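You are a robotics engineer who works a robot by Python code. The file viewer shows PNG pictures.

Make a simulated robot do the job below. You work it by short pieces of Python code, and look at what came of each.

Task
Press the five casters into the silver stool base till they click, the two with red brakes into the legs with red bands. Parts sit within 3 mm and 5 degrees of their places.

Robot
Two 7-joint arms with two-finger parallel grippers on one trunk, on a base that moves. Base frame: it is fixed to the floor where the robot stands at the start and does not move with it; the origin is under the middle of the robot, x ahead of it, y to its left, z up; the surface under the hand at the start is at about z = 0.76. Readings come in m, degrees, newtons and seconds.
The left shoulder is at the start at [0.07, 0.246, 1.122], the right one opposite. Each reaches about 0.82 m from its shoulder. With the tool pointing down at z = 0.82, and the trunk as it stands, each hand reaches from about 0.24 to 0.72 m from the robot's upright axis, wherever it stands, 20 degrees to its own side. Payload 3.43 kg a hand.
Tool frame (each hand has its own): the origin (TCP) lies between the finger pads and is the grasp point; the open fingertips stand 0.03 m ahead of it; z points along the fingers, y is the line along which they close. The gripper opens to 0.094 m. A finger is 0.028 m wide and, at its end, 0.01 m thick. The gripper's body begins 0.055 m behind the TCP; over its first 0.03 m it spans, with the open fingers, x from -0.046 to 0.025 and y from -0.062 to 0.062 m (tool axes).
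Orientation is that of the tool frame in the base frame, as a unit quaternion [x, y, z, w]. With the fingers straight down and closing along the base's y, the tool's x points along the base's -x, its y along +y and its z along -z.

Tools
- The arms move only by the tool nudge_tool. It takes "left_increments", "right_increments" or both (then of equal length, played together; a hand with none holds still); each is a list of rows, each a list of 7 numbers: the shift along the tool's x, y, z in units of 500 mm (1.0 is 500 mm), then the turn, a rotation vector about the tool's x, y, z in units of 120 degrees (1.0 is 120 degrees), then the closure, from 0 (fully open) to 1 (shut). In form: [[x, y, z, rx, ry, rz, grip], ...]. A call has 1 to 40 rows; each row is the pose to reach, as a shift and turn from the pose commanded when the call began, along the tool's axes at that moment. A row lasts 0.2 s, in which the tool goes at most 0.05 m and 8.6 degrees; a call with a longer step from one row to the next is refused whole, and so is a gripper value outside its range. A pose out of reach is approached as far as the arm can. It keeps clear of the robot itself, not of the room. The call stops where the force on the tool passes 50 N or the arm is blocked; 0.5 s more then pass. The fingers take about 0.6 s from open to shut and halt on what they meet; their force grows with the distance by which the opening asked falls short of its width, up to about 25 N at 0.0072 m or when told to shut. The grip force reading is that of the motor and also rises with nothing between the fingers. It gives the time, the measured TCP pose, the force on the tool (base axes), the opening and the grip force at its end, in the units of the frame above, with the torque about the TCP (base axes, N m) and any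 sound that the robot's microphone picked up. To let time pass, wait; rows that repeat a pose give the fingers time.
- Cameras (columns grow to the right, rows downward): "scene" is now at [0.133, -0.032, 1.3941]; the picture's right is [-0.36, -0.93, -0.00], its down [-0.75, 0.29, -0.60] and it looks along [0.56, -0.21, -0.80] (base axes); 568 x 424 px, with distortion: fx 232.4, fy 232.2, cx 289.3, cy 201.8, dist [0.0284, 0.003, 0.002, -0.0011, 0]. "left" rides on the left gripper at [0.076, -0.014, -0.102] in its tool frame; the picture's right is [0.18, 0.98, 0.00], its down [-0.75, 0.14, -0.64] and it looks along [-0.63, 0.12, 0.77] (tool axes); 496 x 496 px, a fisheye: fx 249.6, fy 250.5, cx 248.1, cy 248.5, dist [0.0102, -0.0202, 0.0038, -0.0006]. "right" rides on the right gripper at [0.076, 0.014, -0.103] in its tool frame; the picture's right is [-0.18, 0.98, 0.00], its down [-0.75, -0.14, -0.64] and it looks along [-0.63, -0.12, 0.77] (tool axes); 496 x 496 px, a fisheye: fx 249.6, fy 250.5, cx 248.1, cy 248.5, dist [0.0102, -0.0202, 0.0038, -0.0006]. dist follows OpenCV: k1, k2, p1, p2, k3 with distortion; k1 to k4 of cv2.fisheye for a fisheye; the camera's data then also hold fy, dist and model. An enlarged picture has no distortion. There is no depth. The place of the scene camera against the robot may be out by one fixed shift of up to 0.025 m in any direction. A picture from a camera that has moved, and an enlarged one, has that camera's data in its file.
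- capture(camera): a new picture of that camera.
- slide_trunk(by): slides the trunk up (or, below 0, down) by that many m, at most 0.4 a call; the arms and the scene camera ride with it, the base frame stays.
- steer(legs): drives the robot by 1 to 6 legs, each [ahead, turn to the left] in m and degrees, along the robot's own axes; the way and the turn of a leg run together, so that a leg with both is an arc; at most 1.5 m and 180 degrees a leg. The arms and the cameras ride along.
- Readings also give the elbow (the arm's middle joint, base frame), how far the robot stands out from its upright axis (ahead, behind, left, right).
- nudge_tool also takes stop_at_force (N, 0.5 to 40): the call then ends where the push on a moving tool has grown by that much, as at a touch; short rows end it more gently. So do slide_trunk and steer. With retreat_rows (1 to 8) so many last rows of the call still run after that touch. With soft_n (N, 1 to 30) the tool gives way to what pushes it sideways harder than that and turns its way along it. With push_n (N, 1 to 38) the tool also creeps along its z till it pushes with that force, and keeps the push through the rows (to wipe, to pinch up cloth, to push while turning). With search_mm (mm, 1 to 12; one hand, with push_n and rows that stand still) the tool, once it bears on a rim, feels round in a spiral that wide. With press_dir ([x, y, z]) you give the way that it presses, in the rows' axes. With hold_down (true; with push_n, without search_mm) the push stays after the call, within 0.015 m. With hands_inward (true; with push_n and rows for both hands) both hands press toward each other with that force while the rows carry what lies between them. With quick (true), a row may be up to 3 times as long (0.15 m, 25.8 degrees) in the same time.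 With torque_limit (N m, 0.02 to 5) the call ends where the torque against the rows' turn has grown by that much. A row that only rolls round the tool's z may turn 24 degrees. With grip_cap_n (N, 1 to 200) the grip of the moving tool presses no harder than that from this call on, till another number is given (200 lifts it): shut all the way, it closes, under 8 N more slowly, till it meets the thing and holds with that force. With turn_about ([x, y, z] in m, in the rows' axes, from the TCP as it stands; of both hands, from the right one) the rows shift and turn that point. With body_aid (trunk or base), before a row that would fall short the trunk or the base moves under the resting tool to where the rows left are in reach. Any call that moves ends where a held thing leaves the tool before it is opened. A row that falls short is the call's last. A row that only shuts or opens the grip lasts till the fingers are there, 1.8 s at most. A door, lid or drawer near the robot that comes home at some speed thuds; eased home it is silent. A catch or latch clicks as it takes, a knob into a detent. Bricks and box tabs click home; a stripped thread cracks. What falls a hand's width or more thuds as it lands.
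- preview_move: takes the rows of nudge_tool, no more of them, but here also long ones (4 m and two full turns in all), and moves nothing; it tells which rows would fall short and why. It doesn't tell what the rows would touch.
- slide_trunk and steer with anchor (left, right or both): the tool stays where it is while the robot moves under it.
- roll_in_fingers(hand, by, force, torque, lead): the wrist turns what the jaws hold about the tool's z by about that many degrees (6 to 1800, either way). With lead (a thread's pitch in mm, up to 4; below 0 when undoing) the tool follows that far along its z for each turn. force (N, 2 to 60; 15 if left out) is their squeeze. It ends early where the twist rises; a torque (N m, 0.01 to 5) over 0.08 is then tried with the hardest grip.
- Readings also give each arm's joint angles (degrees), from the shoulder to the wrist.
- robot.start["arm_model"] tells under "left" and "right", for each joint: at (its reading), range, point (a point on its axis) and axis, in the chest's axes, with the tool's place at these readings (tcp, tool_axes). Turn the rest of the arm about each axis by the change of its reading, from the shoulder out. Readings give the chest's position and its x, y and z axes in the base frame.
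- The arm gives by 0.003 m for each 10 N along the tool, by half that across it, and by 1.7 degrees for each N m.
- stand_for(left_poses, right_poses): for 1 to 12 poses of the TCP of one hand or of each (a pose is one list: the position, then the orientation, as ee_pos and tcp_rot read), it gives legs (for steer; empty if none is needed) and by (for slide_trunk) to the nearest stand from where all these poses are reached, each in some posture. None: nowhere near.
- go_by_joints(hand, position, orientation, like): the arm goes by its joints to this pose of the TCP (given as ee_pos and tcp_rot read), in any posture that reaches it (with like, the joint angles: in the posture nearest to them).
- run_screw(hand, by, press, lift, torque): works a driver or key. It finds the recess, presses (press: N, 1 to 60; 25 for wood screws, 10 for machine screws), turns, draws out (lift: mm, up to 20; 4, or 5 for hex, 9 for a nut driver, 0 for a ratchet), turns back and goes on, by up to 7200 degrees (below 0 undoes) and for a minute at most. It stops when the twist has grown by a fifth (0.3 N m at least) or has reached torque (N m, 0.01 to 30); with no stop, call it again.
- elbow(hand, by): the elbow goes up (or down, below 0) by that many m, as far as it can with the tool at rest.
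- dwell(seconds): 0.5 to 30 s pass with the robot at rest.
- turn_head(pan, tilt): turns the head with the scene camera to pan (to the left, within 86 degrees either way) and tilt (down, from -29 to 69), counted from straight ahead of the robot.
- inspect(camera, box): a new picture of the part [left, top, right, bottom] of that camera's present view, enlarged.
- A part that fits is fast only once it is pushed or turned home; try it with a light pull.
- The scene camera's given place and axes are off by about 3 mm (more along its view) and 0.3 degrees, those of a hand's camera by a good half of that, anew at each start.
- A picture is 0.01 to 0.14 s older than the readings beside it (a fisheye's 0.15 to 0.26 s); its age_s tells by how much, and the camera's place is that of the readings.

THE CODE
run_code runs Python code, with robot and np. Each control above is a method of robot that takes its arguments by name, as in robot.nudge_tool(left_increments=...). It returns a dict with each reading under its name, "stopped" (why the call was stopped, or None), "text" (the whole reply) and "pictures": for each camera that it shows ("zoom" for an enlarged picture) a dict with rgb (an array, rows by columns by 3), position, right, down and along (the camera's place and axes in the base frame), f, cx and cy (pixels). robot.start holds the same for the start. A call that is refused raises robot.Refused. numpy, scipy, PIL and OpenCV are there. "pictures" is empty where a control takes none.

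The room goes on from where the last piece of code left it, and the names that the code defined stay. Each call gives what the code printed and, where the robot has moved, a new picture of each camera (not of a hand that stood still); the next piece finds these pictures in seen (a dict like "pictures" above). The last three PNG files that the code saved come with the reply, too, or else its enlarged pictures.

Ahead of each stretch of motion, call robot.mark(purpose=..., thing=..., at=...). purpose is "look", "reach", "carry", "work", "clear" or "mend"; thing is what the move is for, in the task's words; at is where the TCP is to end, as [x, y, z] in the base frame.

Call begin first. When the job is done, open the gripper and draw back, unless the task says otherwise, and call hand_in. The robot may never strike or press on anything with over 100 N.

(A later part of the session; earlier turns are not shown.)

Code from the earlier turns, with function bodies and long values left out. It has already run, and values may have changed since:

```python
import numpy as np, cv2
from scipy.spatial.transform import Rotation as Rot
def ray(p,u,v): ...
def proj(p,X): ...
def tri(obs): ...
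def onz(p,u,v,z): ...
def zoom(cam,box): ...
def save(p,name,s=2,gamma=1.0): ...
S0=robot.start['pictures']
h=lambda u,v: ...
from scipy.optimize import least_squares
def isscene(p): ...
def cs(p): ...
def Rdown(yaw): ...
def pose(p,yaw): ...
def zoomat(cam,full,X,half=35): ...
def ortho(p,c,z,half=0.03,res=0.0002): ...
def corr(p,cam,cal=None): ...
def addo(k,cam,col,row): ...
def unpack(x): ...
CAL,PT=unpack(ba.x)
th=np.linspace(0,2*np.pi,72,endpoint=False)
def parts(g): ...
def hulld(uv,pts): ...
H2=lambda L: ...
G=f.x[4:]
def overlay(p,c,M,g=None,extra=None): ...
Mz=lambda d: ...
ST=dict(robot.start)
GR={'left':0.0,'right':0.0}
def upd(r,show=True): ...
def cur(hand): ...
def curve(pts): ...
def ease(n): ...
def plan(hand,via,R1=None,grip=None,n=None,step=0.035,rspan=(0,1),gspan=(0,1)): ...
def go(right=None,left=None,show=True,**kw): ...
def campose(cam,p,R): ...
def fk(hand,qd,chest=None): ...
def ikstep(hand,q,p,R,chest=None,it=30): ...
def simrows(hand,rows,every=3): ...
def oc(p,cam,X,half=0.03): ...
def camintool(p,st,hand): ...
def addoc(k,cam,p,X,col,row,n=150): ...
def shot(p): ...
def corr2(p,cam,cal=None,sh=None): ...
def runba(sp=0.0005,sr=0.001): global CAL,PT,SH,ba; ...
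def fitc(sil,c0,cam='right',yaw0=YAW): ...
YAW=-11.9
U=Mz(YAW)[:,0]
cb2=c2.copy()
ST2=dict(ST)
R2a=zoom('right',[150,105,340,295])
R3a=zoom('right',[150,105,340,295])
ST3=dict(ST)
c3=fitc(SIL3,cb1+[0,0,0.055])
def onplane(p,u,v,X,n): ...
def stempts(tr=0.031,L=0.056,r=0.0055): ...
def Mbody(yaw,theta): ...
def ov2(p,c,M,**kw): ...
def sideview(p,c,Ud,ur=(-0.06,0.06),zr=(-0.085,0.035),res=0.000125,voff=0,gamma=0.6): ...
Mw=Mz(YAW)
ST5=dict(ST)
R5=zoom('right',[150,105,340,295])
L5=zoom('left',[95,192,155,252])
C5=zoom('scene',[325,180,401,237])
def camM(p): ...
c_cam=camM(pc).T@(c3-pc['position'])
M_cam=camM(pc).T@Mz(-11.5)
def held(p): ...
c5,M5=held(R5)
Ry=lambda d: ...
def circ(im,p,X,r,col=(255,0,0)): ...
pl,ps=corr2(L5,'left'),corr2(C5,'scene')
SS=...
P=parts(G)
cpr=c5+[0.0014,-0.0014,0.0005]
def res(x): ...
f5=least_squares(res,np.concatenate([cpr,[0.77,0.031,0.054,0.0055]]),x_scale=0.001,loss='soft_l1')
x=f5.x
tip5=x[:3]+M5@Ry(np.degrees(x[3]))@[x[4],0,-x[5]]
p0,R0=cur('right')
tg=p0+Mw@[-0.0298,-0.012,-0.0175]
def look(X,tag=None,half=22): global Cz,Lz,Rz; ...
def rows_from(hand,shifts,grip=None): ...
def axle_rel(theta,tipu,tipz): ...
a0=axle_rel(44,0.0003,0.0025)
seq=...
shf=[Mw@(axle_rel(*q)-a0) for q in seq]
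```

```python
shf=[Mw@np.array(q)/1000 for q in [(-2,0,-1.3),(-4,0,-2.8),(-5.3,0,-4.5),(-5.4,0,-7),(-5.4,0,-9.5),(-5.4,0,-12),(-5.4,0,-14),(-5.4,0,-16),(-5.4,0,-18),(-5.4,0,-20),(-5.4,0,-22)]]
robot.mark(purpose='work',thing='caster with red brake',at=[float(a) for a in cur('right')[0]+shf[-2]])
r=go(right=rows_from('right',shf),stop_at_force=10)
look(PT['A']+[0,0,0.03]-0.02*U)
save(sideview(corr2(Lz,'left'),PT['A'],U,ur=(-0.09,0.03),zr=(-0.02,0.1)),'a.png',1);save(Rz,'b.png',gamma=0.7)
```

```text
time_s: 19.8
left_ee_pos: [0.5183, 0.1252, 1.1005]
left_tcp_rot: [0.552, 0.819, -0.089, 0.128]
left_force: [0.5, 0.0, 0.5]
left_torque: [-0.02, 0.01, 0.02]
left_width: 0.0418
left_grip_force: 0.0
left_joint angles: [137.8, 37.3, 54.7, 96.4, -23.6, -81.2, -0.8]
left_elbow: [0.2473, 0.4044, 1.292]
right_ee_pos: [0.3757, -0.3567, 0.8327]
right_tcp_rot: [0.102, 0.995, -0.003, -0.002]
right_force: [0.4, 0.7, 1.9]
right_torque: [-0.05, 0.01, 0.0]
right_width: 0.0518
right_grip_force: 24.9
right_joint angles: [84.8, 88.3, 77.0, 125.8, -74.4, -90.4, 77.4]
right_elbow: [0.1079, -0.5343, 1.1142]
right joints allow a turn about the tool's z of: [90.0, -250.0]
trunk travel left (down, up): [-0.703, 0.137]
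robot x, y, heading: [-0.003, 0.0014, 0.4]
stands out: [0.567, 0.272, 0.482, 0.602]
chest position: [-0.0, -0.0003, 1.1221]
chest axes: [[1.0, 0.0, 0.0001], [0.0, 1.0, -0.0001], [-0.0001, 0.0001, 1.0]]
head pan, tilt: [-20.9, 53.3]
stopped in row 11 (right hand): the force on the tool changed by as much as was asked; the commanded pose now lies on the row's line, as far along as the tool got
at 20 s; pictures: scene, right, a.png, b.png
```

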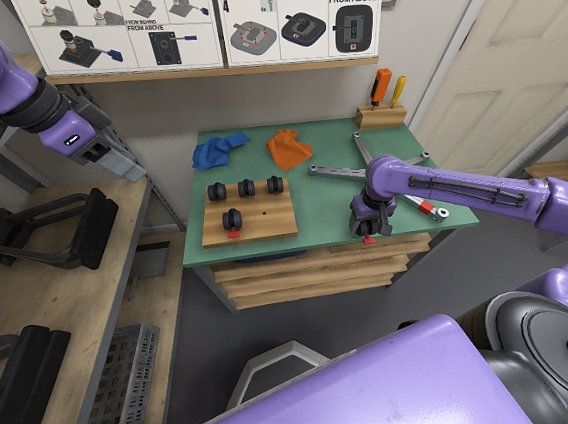

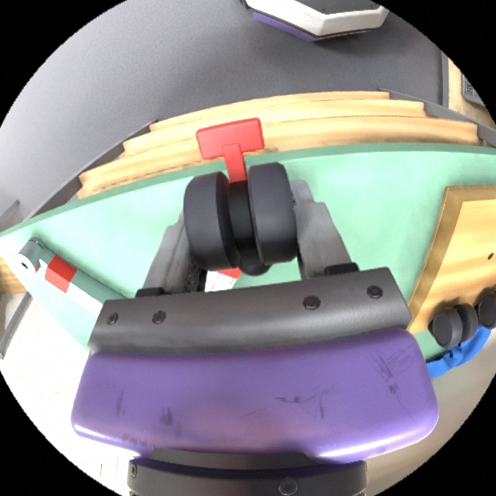

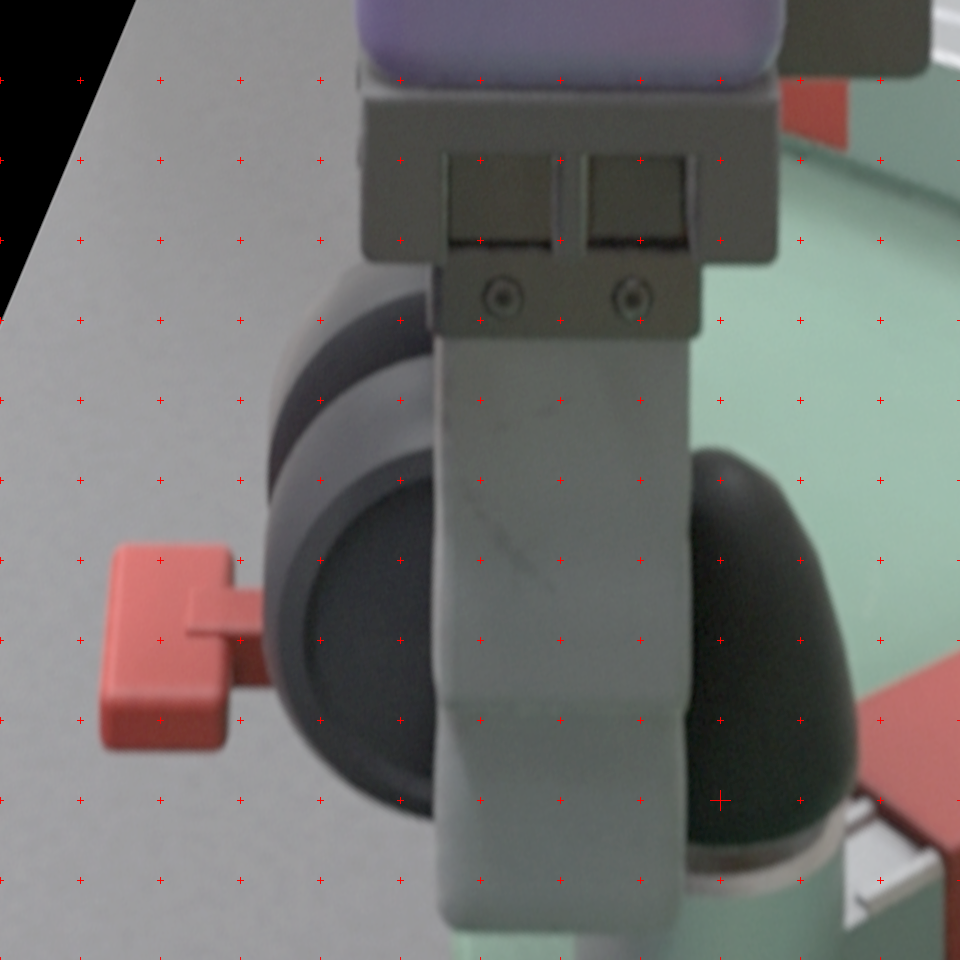

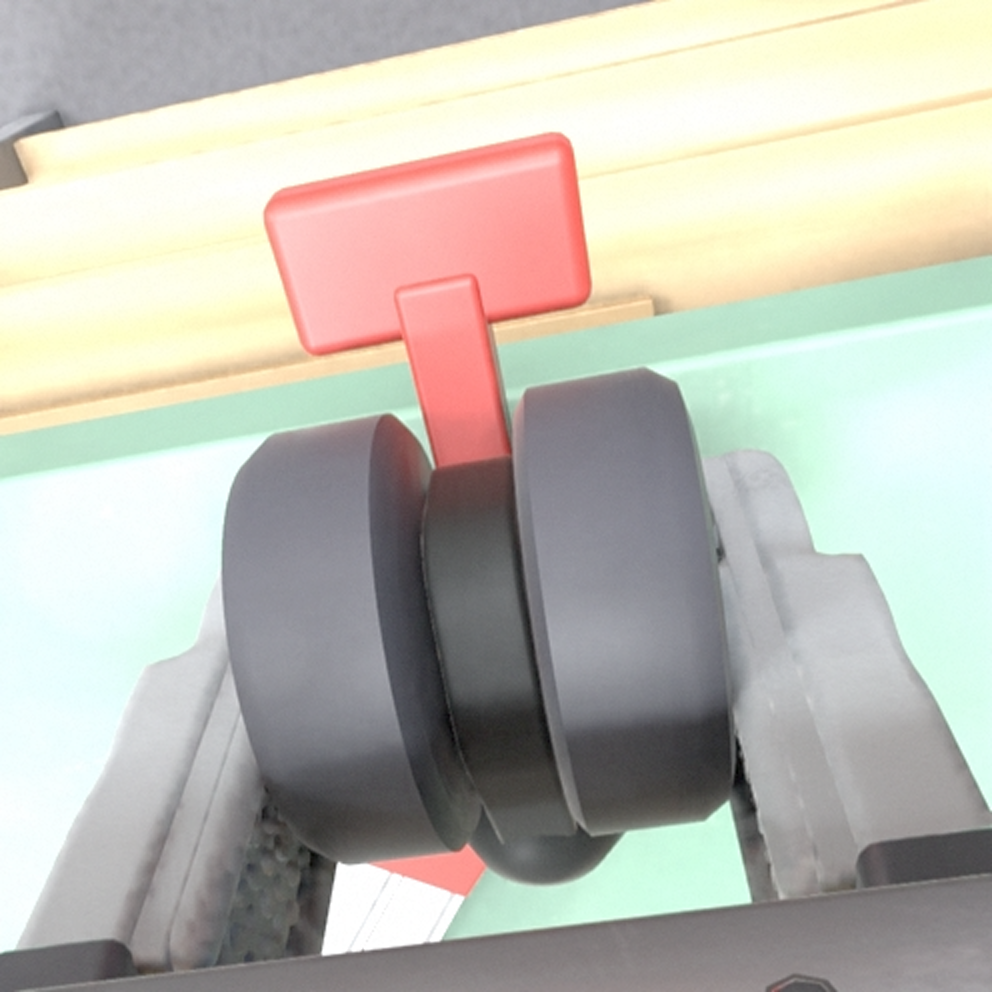

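```python
shf=[np.array([0,0,-z/1000]) for z in np.arange(1.5,14,1.5)]
robot.mark(purpose='work',thing='caster with red brake',at=[float(a) for a in cur('right')[0]+[0,0,-0.004]])
r=go(right=rows_from('right',shf),stop_at_force=32)
look(PT['A']+[0,0,0.03]-0.02*U)
save(sideview(corr2(Lz,'left'),PT['A'],U,ur=(-0.09,0.03),zr=(-0.02,0.1)),'a.png',1);save(Rz,'b.png',gamma=0.7)
```

```text
time_s: 22.2
left_ee_pos: [0.5182, 0.127, 1.1006]
left_tcp_rot: [0.552, 0.819, -0.088, 0.129]
left_force: [-0.1, 0.5, -0.9]
left_torque: [-0.01, 0.04, 0.0]
left_width: 0.0418
left_grip_force: 0.0
left_joint angles: [137.8, 37.3, 54.7, 96.5, -23.6, -81.1, -0.9]
left_elbow: [0.2453, 0.4033, 1.2943]
right_ee_pos: [0.375, -0.3563, 0.8297]
right_tcp_rot: [0.101, 0.995, -0.002, 0.0]
right_force: [-0.7, -5.7, 26.3]
right_torque: [0.13, 0.28, 0.06]
right_width: 0.0519
right_grip_force: 25.3
right_joint angles: [84.6, 87.9, 76.4, 125.1, -74.9, -89.3, 76.6]
right_elbow: [0.1073, -0.5385, 1.1135]
right joints allow a turn about the tool's z of: [90.0, -240.0]
trunk travel left (down, up): [-0.703, 0.137]
robot x, y, heading: [-0.003, 0.0014, 0.4]
stands out: [0.565, 0.272, 0.483, 0.6]
chest position: [-0.0027, 0.0008, 1.123]
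chest axes: [[1.0, -0.0001, 0.0021], [0.0001, 1.0, -0.0012], [-0.0021, 0.0012, 1.0]]
head pan, tilt: [-20.9, 53.3]
heard: snap
at 22 s; pictures: scene, right, a.png, b.png
```

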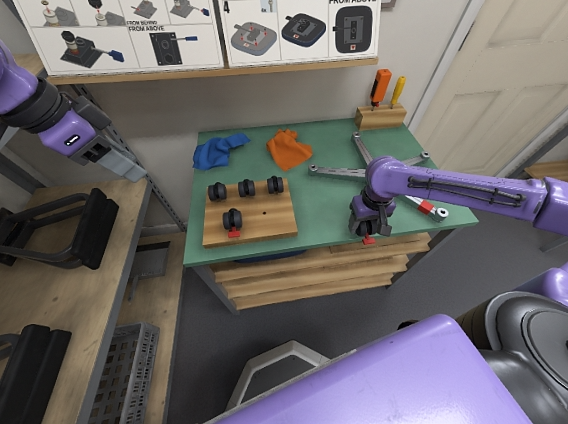

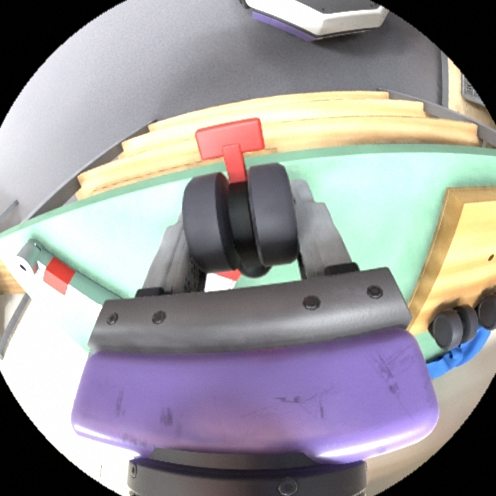

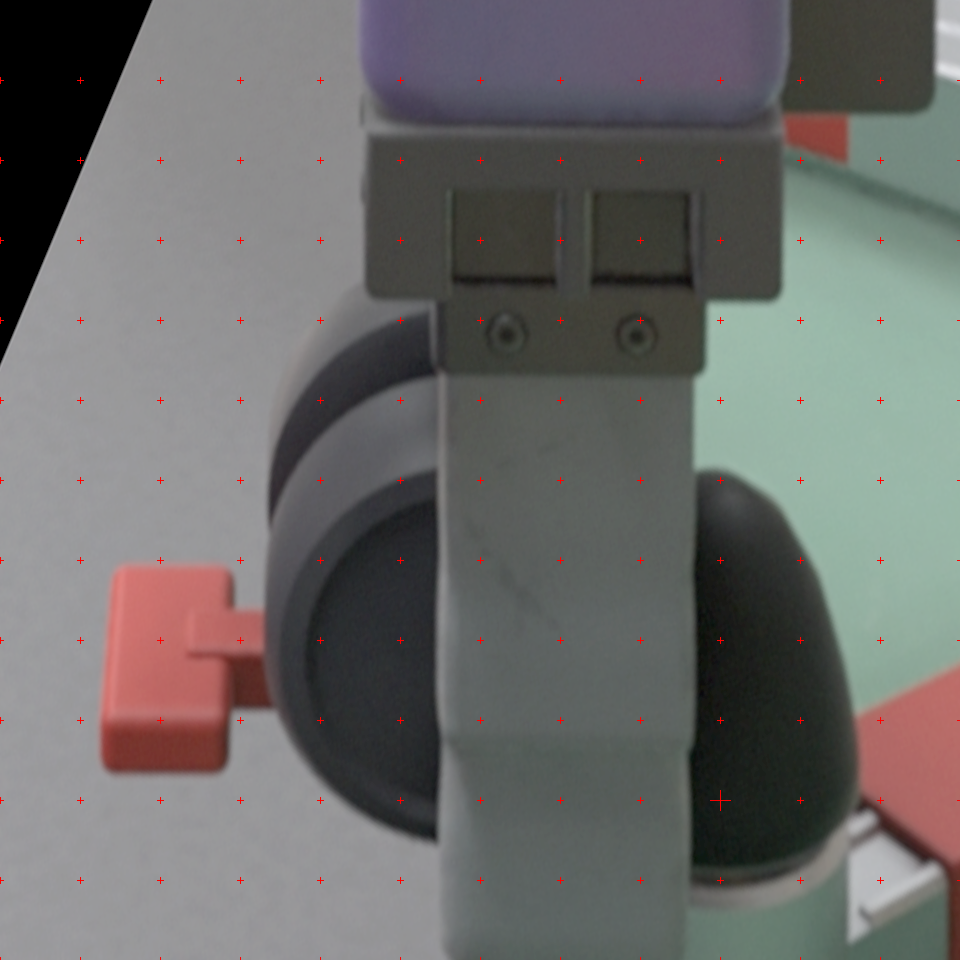

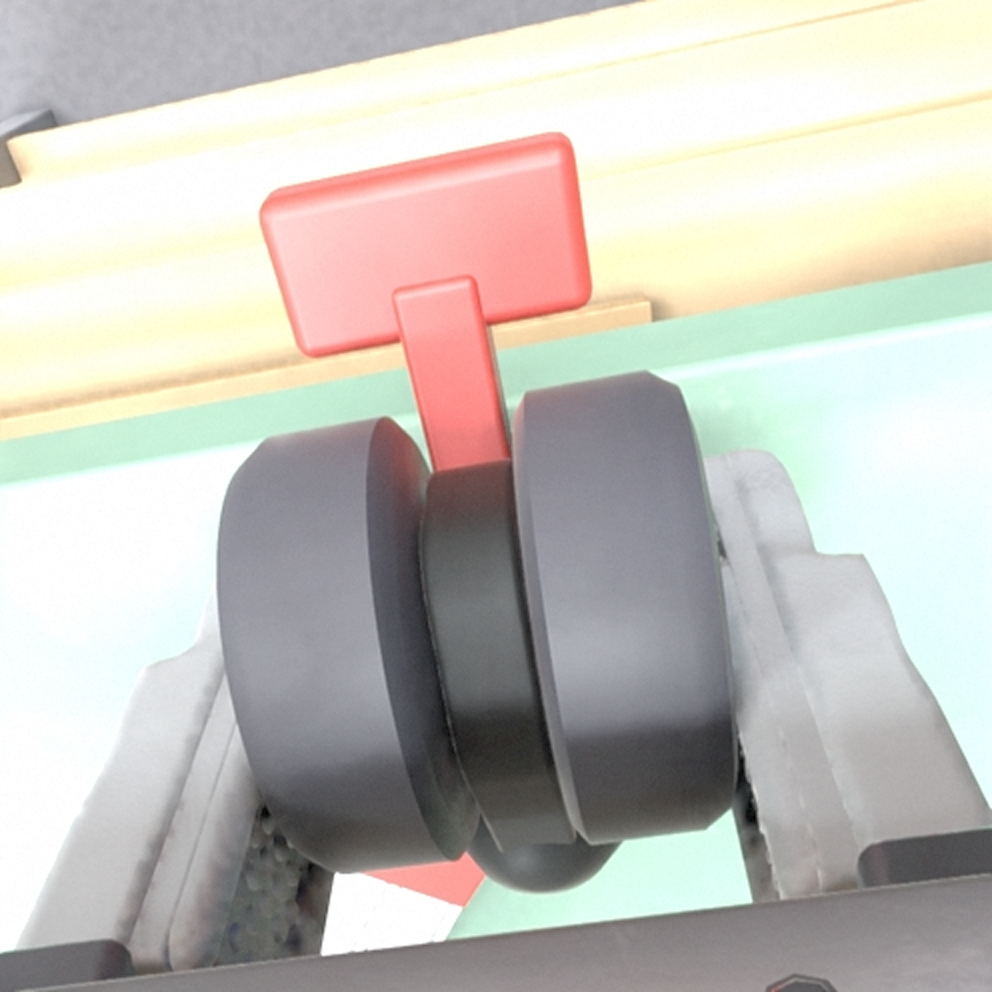

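```python
shf=[np.array([0,0,z/1000]) for z in (4,8,11,12.5,13,13,13,13)]
robot.mark(purpose='work',thing='caster with red brake',at=[float(a) for a in cur('right')[0]+[0,0,0.001]])
r=go(right=rows_from('right',shf))
look(PT['A']+[0,0,0.03]-0.02*U)
save(sideview(corr2(Lz,'left'),PT['A'],U,ur=(-0.09,0.03),zr=(-0.05,0.07)),'a.png',1)
```

```text
time_s: 24.0
left_ee_pos: [0.5202, 0.1237, 1.0992]
left_tcp_rot: [0.553, 0.819, -0.089, 0.128]
left_force: [0.5, 0.2, -0.4]
left_mean force: [0.13, 0.02, -0.32]
left_torque: [-0.03, 0.0, -0.01]
left_width: 0.0418
left_grip_force: 0.1
left_joint angles: [137.8, 37.3, 54.7, 96.4, -23.5, -81.2, -0.8]
left_elbow: [0.248, 0.4008, 1.2944]
right_ee_pos: [0.3746, -0.3566, 0.8294]
right_tcp_rot: [0.101, 0.995, -0.002, -0.001]
right_force: [1.6, 0.6, -7.9]
right_mean force: [2.2, 0.14, -7.75]
right_torque: [-0.01, -0.13, 0.29]
right_width: 0.0517
right_grip_force: 24.5
right_joint angles: [84.9, 88.4, 76.2, 125.9, -75.1, -89.5, 77.0]
right_elbow: [0.109, -0.5363, 1.1116]
right joints allow a turn about the tool's z of: [90.0, -250.0]
trunk travel left (down, up): [-0.703, 0.137]
robot x, y, heading: [-0.003, 0.0014, 0.4]
stands out: [0.568, 0.272, 0.481, 0.602]
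chest position: [0.0004, -0.0011, 1.1226]
chest axes: [[1.0, -0.0001, -0.0011], [0.0001, 1.0, 0.0007], [0.0011, -0.0007, 1.0]]
head pan, tilt: [-20.9, 53.3]
at 24 s; pictures: scene, left, a.png
```

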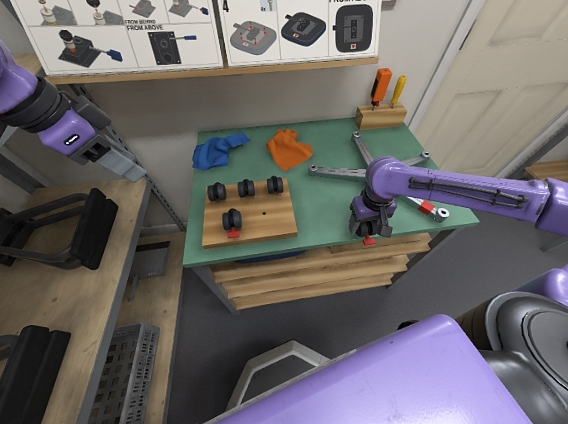

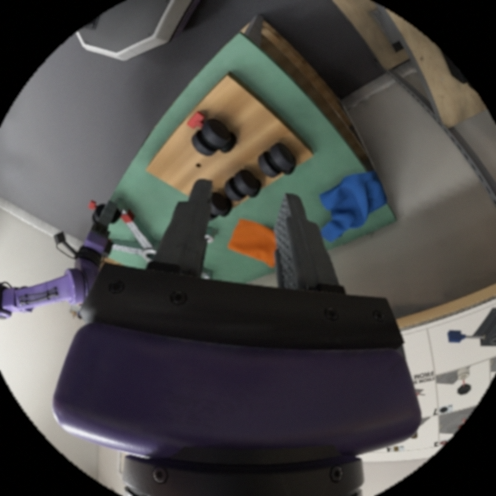

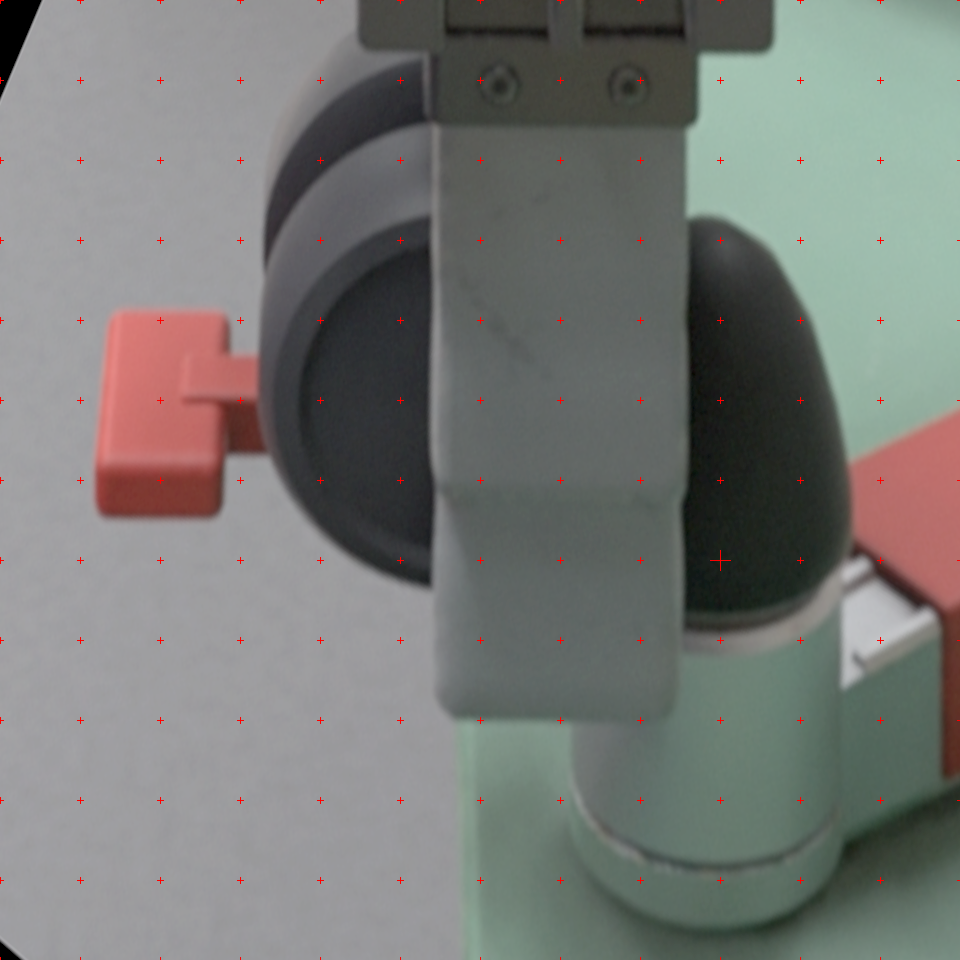

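```python
TILT=10.0
def Rgrip(yaw,tilt=None): return Rot.from_euler('z',yaw,degrees=True)*Rot.from_euler('y',TILT if tilt is None else tilt,degrees=True)*Rot.from_quat([0,1,0,0])
print(Rgrip(0).apply([0,0,1]))
a=np.radians(TILT);nn=np.array([np.cos(a),0,-np.sin(a)]);dd=np.array([-np.sin(a),0,-np.cos(a)])
GOFF=0.0415*nn+(0.0208-0.03)*dd;print(GOFF)
robot.mark(purpose='clear',thing='caster with red brake',at=[float(v) for v in cur('right')[0]+[0,0,0.08]])
r=go(right=[[0,0,0.004,0,0,0,0.7],[0,0,0.004,0,0,0,0.28]],show=False)
p0,R0=cur('right');print(p0,ST['right_width'])
gp=cb2+Mw@GOFF
tg=gp+[0,0,0.022]
rr=plan('right',[p0+[0,0,0.075],p0+[0.01,0.02,0.11],tg+[-0.01,-0.03,0.095],tg+[0,0,0.055],tg],Rgrip(YAW),n=20,rspan=(0.15,0.8))
print(robot.preview_move(right_increments=rr)['text'])
robot.mark(purpose='reach',thing='second caster with red brake',at=[float(v) for v in gp])
r=go(right=rr);print(tg)
```

```text
[-0.1736  0.     -0.9848]
[0.0425 0.     0.0019]
[ 0.3748 -0.3573  0.8291] 0.0678
every row is in reach
time_s: 29.2
left_ee_pos: [0.5187, 0.1258, 1.099]
left_tcp_rot: [0.553, 0.819, -0.089, 0.128]
left_force: [0.2, -0.1, -0.6]
left_torque: [-0.03, 0.02, 0.0]
left_width: 0.0418
left_grip_force: 0.2
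left_joint angles: [137.9, 37.3, 54.7, 96.4, -23.5, -81.2, -0.8]
left_elbow: [0.2477, 0.4018, 1.293]
right_ee_pos: [0.5583, -0.0228, 0.8478]
right_tcp_rot: [0.101, 0.991, 0.009, -0.087]
right_force: [0.0, -0.5, -0.7]
right_torque: [0.0, -0.04, -0.02]
right_width: 0.0678
right_grip_force: 0.0
right_joint angles: [84.1, 9.5, 83.6, 59.4, -50.0, -103.4, 93.3]
right_elbow: [0.3608, -0.2661, 1.0888]
right joints allow a turn about the tool's z of: [120.0, -280.0]
trunk travel left (down, up): [-0.703, 0.137]
robot x, y, heading: [-0.003, 0.0014, 0.4]
stands out: [0.647, 0.272, 0.482, 0.336]
chest position: [0.0001, 0.0013, 1.1216]
chest axes: [[1.0, 0.0, -0.0001], [0.0, 1.0, 0.0], [0.0001, 0.0, 1.0]]
head pan, tilt: [-20.9, 53.3]
[ 0.5608 -0.0245  0.8459]
at 29 s; pictures: scene, right
```

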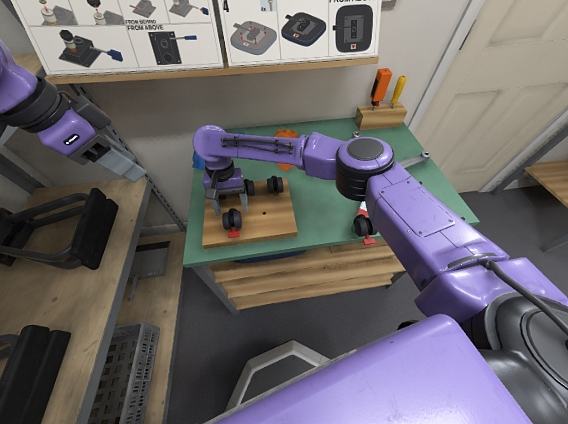

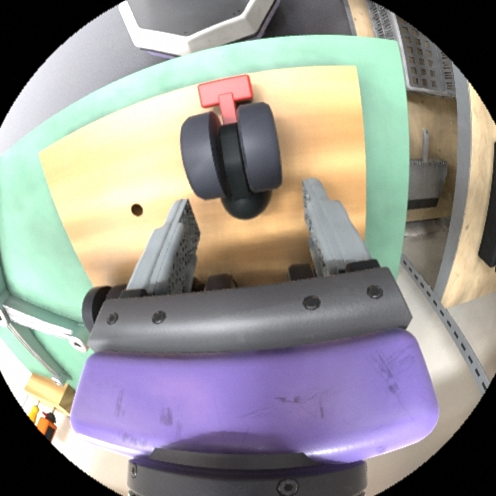

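```python
from scipy import ndimage as ndi
CT=[camintool(S0['right'],robot.start,'right'),camintool(R2a,ST2,'right'),camintool(R3a,ST3,'right'),camintool(R5,ST5,'right'),camintool(seen['right'],ST,'right'),
    (np.array([0.0771,0.0135,-0.1019]),np.array([-0.1852,0.9827,0.0015]),np.array([-0.6316,-0.1202,0.766]))]
print(np.array([c[0] for c in CT]))
ct=np.mean(np.array(CT),0)
tc=corr(dict(position=ct[0],right=ct[1],along=ct[2],down=np.cross(ct[2],ct[1])),'right')
ax_t=camM(tc)@c_cam+tc['position'];print('first caster axle in tool',ax_t,Rot.from_matrix(Rot.from_quat([0,1,0,0]).as_matrix()@camM(tc)@M_cam).as_euler('ZYX',degrees=True))
tc['position']=tc['position']-[0,ax_t[1],0]
def viatool(p):
    p0,R0=cur('right');q=dict(p);q['position']=p0+R0.apply(tc['position'])
    for a in('right','down','along'):q[a]=R0.apply(tc[a])
    return q
def edgepts(p,c,M,names=('m','p'),rng=12,excl=None):
    P=parts(G);gray=ndi.gaussian_filter(p['rgb'].astype(float).mean(2),0.8)
    uvs={n:proj(p,P[n]@M.T+c) for n in('m','p','h')}
    mid=np.vstack([np.stack([.026*np.cos(th),np.full(72,w),.026*np.sin(th)],1) for w in(-.0075,.0075)]);uvs['mid']=proj(p,mid@M.T+c)
    out=[]
    for n in names:
        hull=cv2.convexHull(uvs[n].astype(np.float32)).reshape(-1,2).astype(float);hull=np.vstack([hull,hull[:1]])
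        L=np.concatenate([[0],np.cumsum(np.linalg.norm(np.diff(hull,axis=0),axis=1))]);ss=np.arange(2,L[-1]-2,4.)
        it=lambda s_:np.stack([np.interp(s_,L,hull[:,0]),np.interp(s_,L,hull[:,1])],1)
        q=it(ss);t=it(ss+1.5)-it(ss-1.5);nr=np.stack([t[:,1],-t[:,0]],1);nr/=np.linalg.norm(nr,axis=1)[:,None]
        if ((q-q.mean(0))*nr).sum()<0:nr=-nr
        ok=np.ones(len(q),bool)
        for m in uvs:
            if m!=n: ok&=hulld(uvs[m],q)>4
        pts=[];ds=np.arange(-rng,rng+.01,.25)
        for a,b in zip(q[ok],nr[ok]):
            xy=a+ds[:,None]*b
            if xy.min()<2 or xy[:,0].max()>gray.shape[1]-3 or xy[:,1].max()>gray.shape[0]-3: continue
            g=np.gradient(ndi.map_coordinates(gray,[xy[:,1],xy[:,0]],order=1));g=ndi.gaussian_filter1d(g,2);i=g.argmax()
            if g[i]>2.0 and 0<i<len(ds)-1: pts.append(xy[i])
        if pts: out.append((n,np.array(pts)))
    return out
def autofit(p,c,yaw,theta=0,rngs=(20,8,3),names=('m','p'),zfix=None):
    P=parts(G);x=np.concatenate([c,[np.radians(yaw)]])
    for rng in rngs:
        E=edgepts(p,x[:3],Mbody(np.degrees(x[3]),theta),names,rng)
        def res(x):
            M=Mbody(np.degrees(x[3]),theta)
            return np.concatenate([hulld(proj(p,P[n]@M.T+x[:3]),pts) for n,pts in E]+([[(x[2]-zfix)*1e6]] if zfix else []))
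        f=least_squares(res,x,x_scale=0.001,loss='soft_l1',f_scale=0.7);x=f.x
    print('fit',x[:3],round(np.degrees(x[3]),2),len(f.fun),np.median(np.abs(f.fun)).round(2))
    return x[:3].copy(),np.degrees(x[3])
R6=zoom('right',[150,62,320,232]);p6=viatool(R6)
c6,y6=autofit(p6,cb2,YAW);print(cb2)
autofit(corr(R3a,'right'),c3,YAW,44);print(c3)
save(overlay(p6,c6,Mz(y6)),'a.png',1)
L6=zoom('left',[180,100,270,190]);save(sideview(corr2(L6,'left'),cb2,U,ur=(-0.04,0.08),zr=(-0.05,0.07),voff=0.04),'b.png',1)
hl=onz(viatool(seen['right']),137,210,0.7887);print(hl,Mw.T@(hl-c6))
```

```text
[[ 0.0769  0.013  -0.1011]
 [ 0.077   0.0136 -0.1011]
 [ 0.0773  0.013  -0.1037]
 [ 0.0786  0.0154 -0.1018]
 [ 0.0762  0.0131 -0.1009]
 [ 0.0771  0.0135 -0.1019]]
first caster axle in tool [ 0.0116 -0.0005  0.0026] [0.1573 0.228  0.0464]
fit [ 0.517  -0.0155  0.8213] -11.7 144 0.44
[ 0.5192 -0.0157  0.822 ]
fit [ 0.4996 -0.1051  0.8781] -11.27 121 0.29
[ 0.4994 -0.1051  0.8783]
[ 0.5303 -0.1097  0.7887] [ 0.0324 -0.0894 -0.0326]
at 29 s; pictures: a.png, b.png
```

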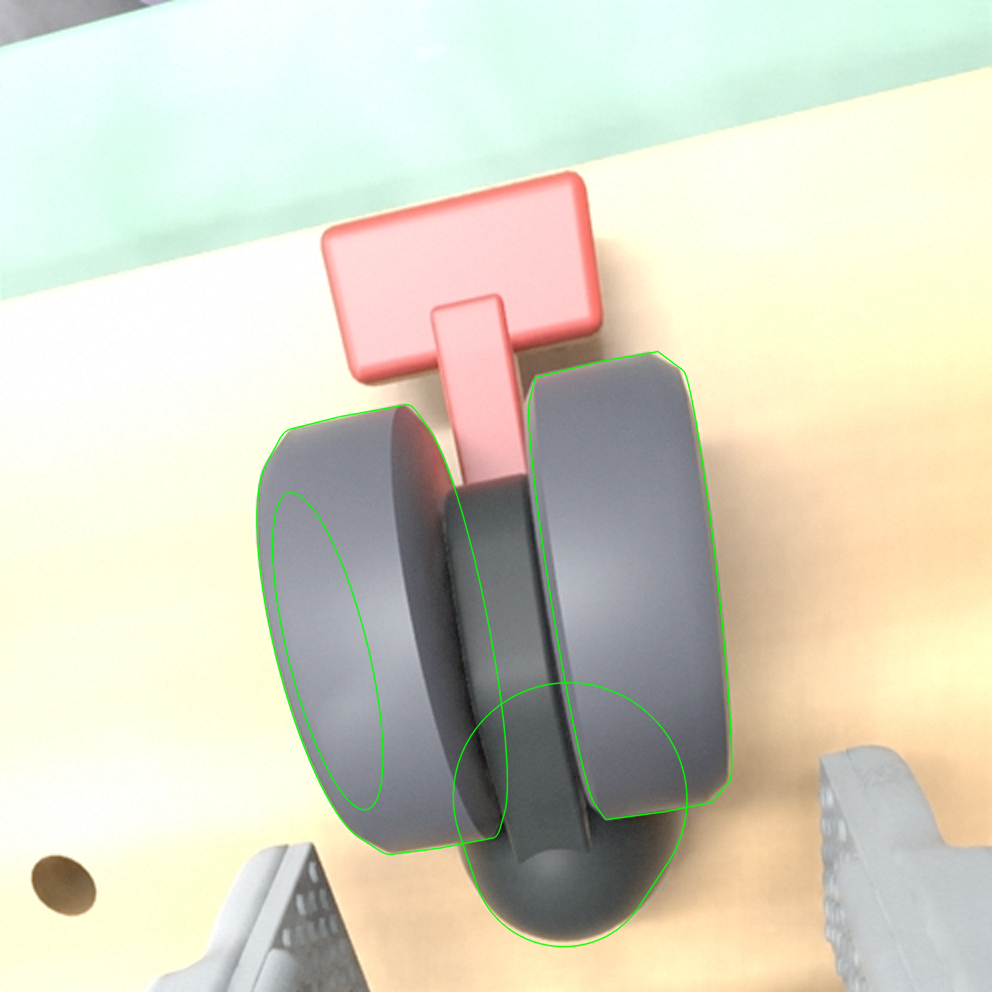

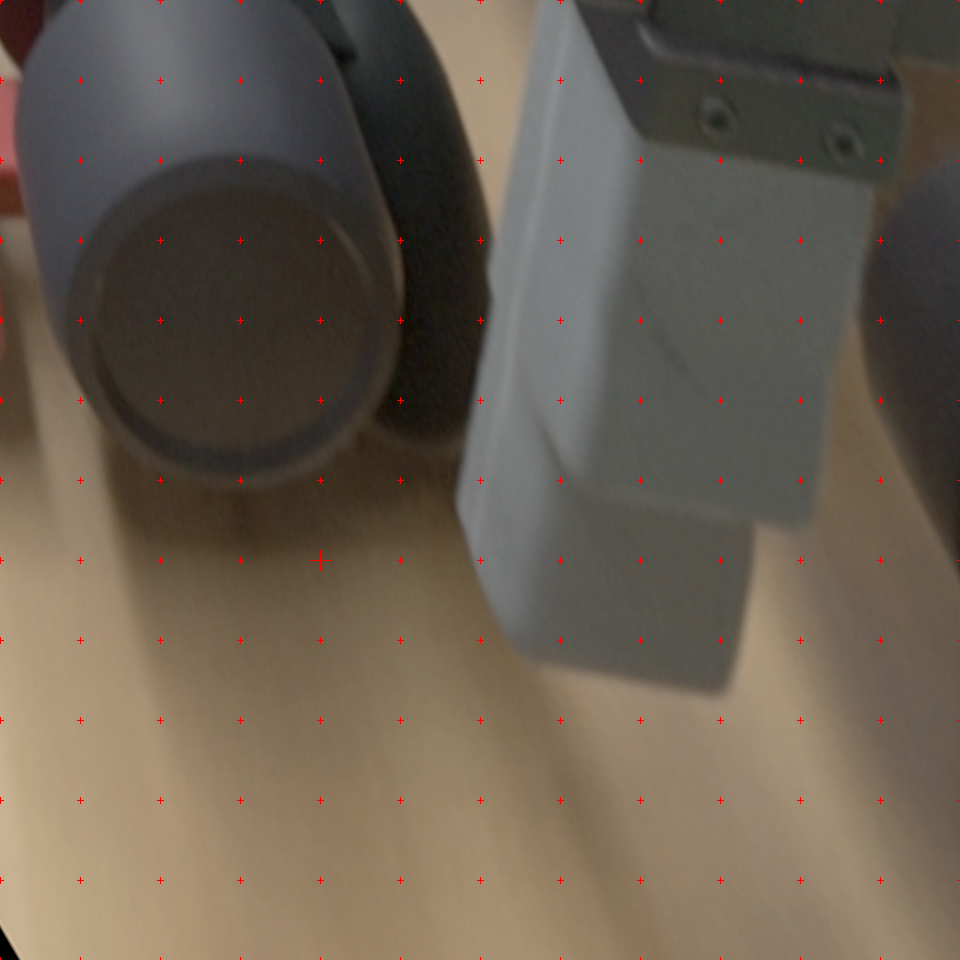

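```python
GOFF=0.042*nn+(0.0208-0.03)*dd
gp=c6+Mz(y6)@GOFF
rr=plan('right',[gp],n=4);rr+=[rr[-1]]+[rr[-1][:6]+[1.0]]
r=go(right=rr);print(gp)
R7=zoom('right',[140,70,330,260]);p7=viatool(R7)
c7,y7=autofit(p7,c6,y6);print(Mw.T@(cur('right')[0]-c7))
save(overlay(p7,c7,Mz(y7)),'a.png',1)
L7=zoom('left',[180,100,270,190]);save(L7,'b.png',gamma=0.6)
```

```text
time_s: 31.4
left_ee_pos: [0.5187, 0.1259, 1.0989]
left_tcp_rot: [0.553, 0.819, -0.089, 0.128]
left_force: [0.6, -0.5, 1.2]
left_mean force: [-0.01, -0.07, 0.14]
left_torque: [0.0, 0.01, 0.01]
left_width: 0.0418
left_grip_force: 0.1
left_joint angles: [137.8, 37.3, 54.7, 96.4, -23.6, -81.2, -0.8]
left_elbow: [0.247, 0.4022, 1.2967]
right_ee_pos: [0.561, -0.024, 0.8224]
right_tcp_rot: [0.101, 0.991, 0.009, -0.087]
right_force: [-0.4, -0.1, 0.0]
right_mean force: [-0.09, 0.07, -0.24]
right_torque: [-0.01, 0.04, 0.03]
right_width: 0.0346
right_grip_force: 24.7
right_joint angles: [81.0, 8.6, 84.2, 57.1, -53.3, -101.5, 91.1]
right_elbow: [0.3574, -0.2583, 1.0732]
right joints allow a turn about the tool's z of: [120.0, -270.0]
trunk travel left (down, up): [-0.703, 0.137]
robot x, y, heading: [-0.003, 0.0014, 0.4]
stands out: [0.648, 0.272, 0.482, 0.331]
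chest position: [-0.0, 0.0013, 1.1221]
chest axes: [[1.0, 0.0, -0.0001], [0.0, 1.0, 0.0], [0.0001, 0.0, 1.0]]
head pan, tilt: [-20.9, 53.3]
[ 0.5591 -0.0242  0.8231]
fit [ 0.5187 -0.0152  0.8215] -11.75 167 0.5
[0.0432 0.0001 0.0009]
at 31 s; pictures: scene, right, a.png, b.png
```

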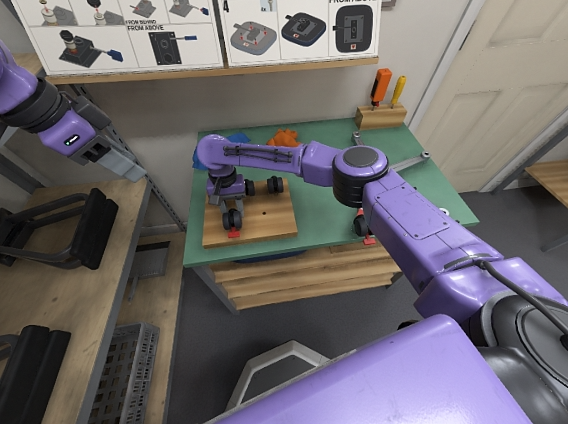

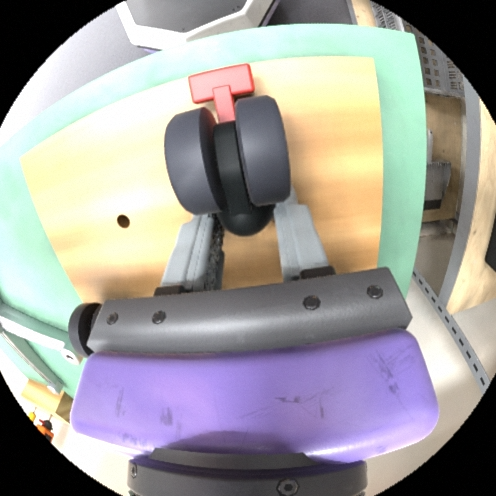

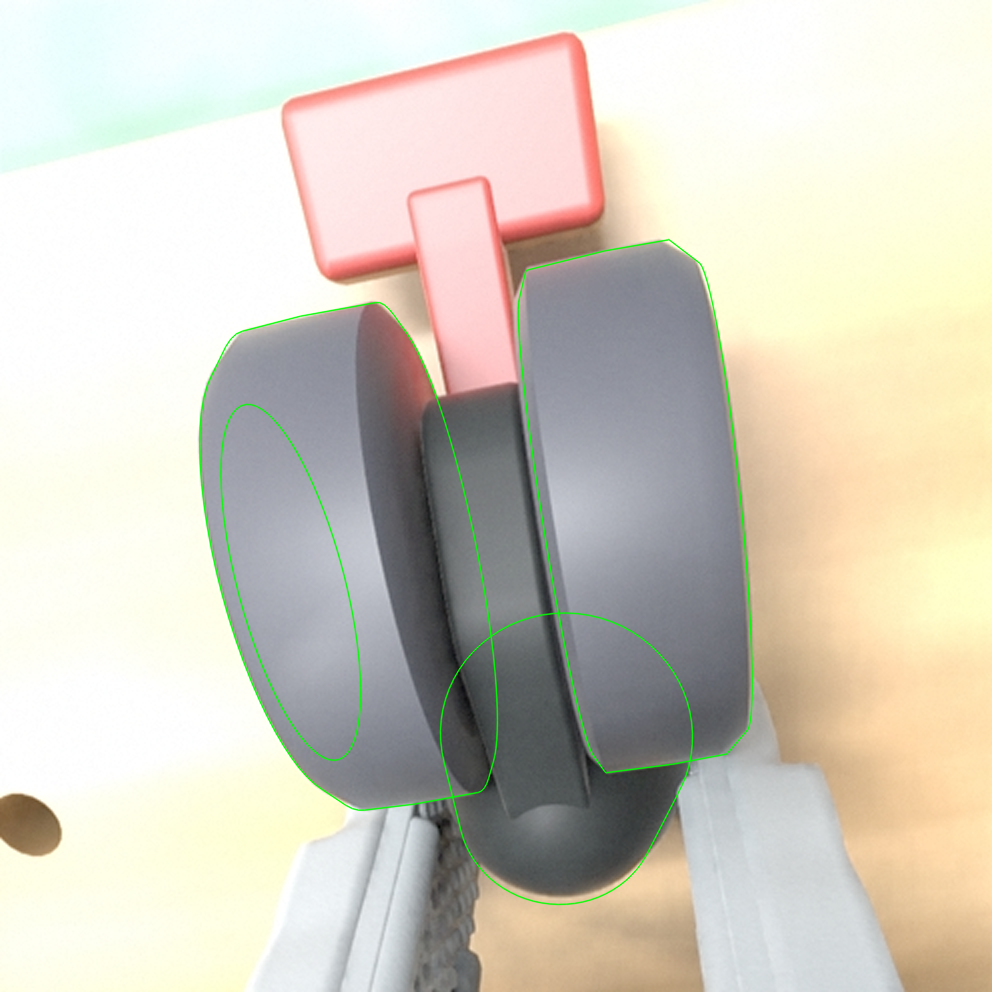

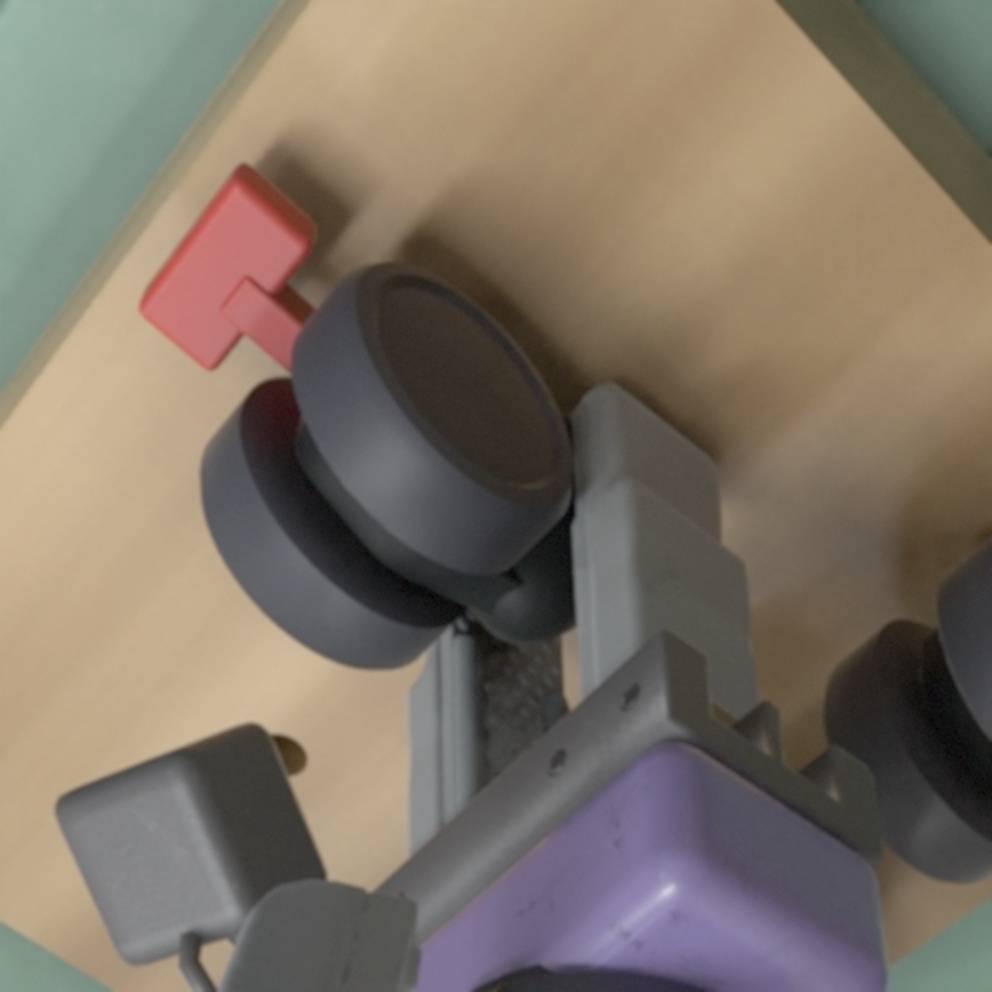

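```python
p0,R0=cur('right')
robot.mark(purpose='carry',thing='second caster with red brake',at=[float(v) for v in PT['B']+Mw@[0.013,0,0.034]])
rr=plan('right',[p0+[0,0,0.045]],n=5)
r=go(right=rr)
R8=zoom('right',[140,70,330,260]);p8=viatool(R8)
c8,y8=autofit(p8,cur('right')[0]-Mw@[0.0432,0,0.0009],y7);print(Mw.T@(cur('right')[0]-c8))
save(overlay(p8,c8,Mz(y8)),'a.png',1)
L8=zoom('left',[180,100,270,190]);save(ov2(corr2(L8,'left'),c8,Mz(y8),tr=0.030,L=0.053),'b.png',1)
```

```text
time_s: 33.1
left_ee_pos: [0.5188, 0.126, 1.0989]
left_tcp_rot: [0.553, 0.819, -0.089, 0.128]
left_force: [0.6, 0.2, 0.4]
left_torque: [0.02, 0.02, -0.02]
left_width: 0.0418
left_grip_force: 0.0
left_joint angles: [137.8, 37.3, 54.7, 96.4, -23.6, -81.2, -0.8]
left_elbow: [0.247, 0.4022, 1.2967]
right_ee_pos: [0.5615, -0.0218, 0.8675]
right_tcp_rot: [0.101, 0.991, 0.008, -0.085]
right_force: [0.7, -0.3, 1.3]
right_torque: [-0.02, -0.04, -0.01]
right_width: 0.0001
right_grip_force: 17.2
right_joint angles: [86.5, 9.9, 83.5, 60.3, -47.7, -105.0, 94.4]
right_elbow: [0.359, -0.2663, 1.1021]
right joints allow a turn about the tool's z of: [120.0, -280.0]
trunk travel left (down, up): [-0.703, 0.137]
robot x, y, heading: [-0.003, 0.0014, 0.4]
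stands out: [0.648, 0.272, 0.482, 0.338]
chest position: [0.0001, 0.0014, 1.1221]
chest axes: [[1.0, 0.0, -0.0002], [0.0, 1.0, -0.0001], [0.0002, 0.0001, 1.0]]
head pan, tilt: [-20.9, 53.3]
stopped in row 5 (right hand): the held thing left the tool; the commanded pose is now the measured one
fit [ 0.5028 -0.0072  0.7601] -10.05 31 0.08
[ 0.0604 -0.0022  0.1074]
at 33 s; pictures: scene, right, a.png, b.png
```

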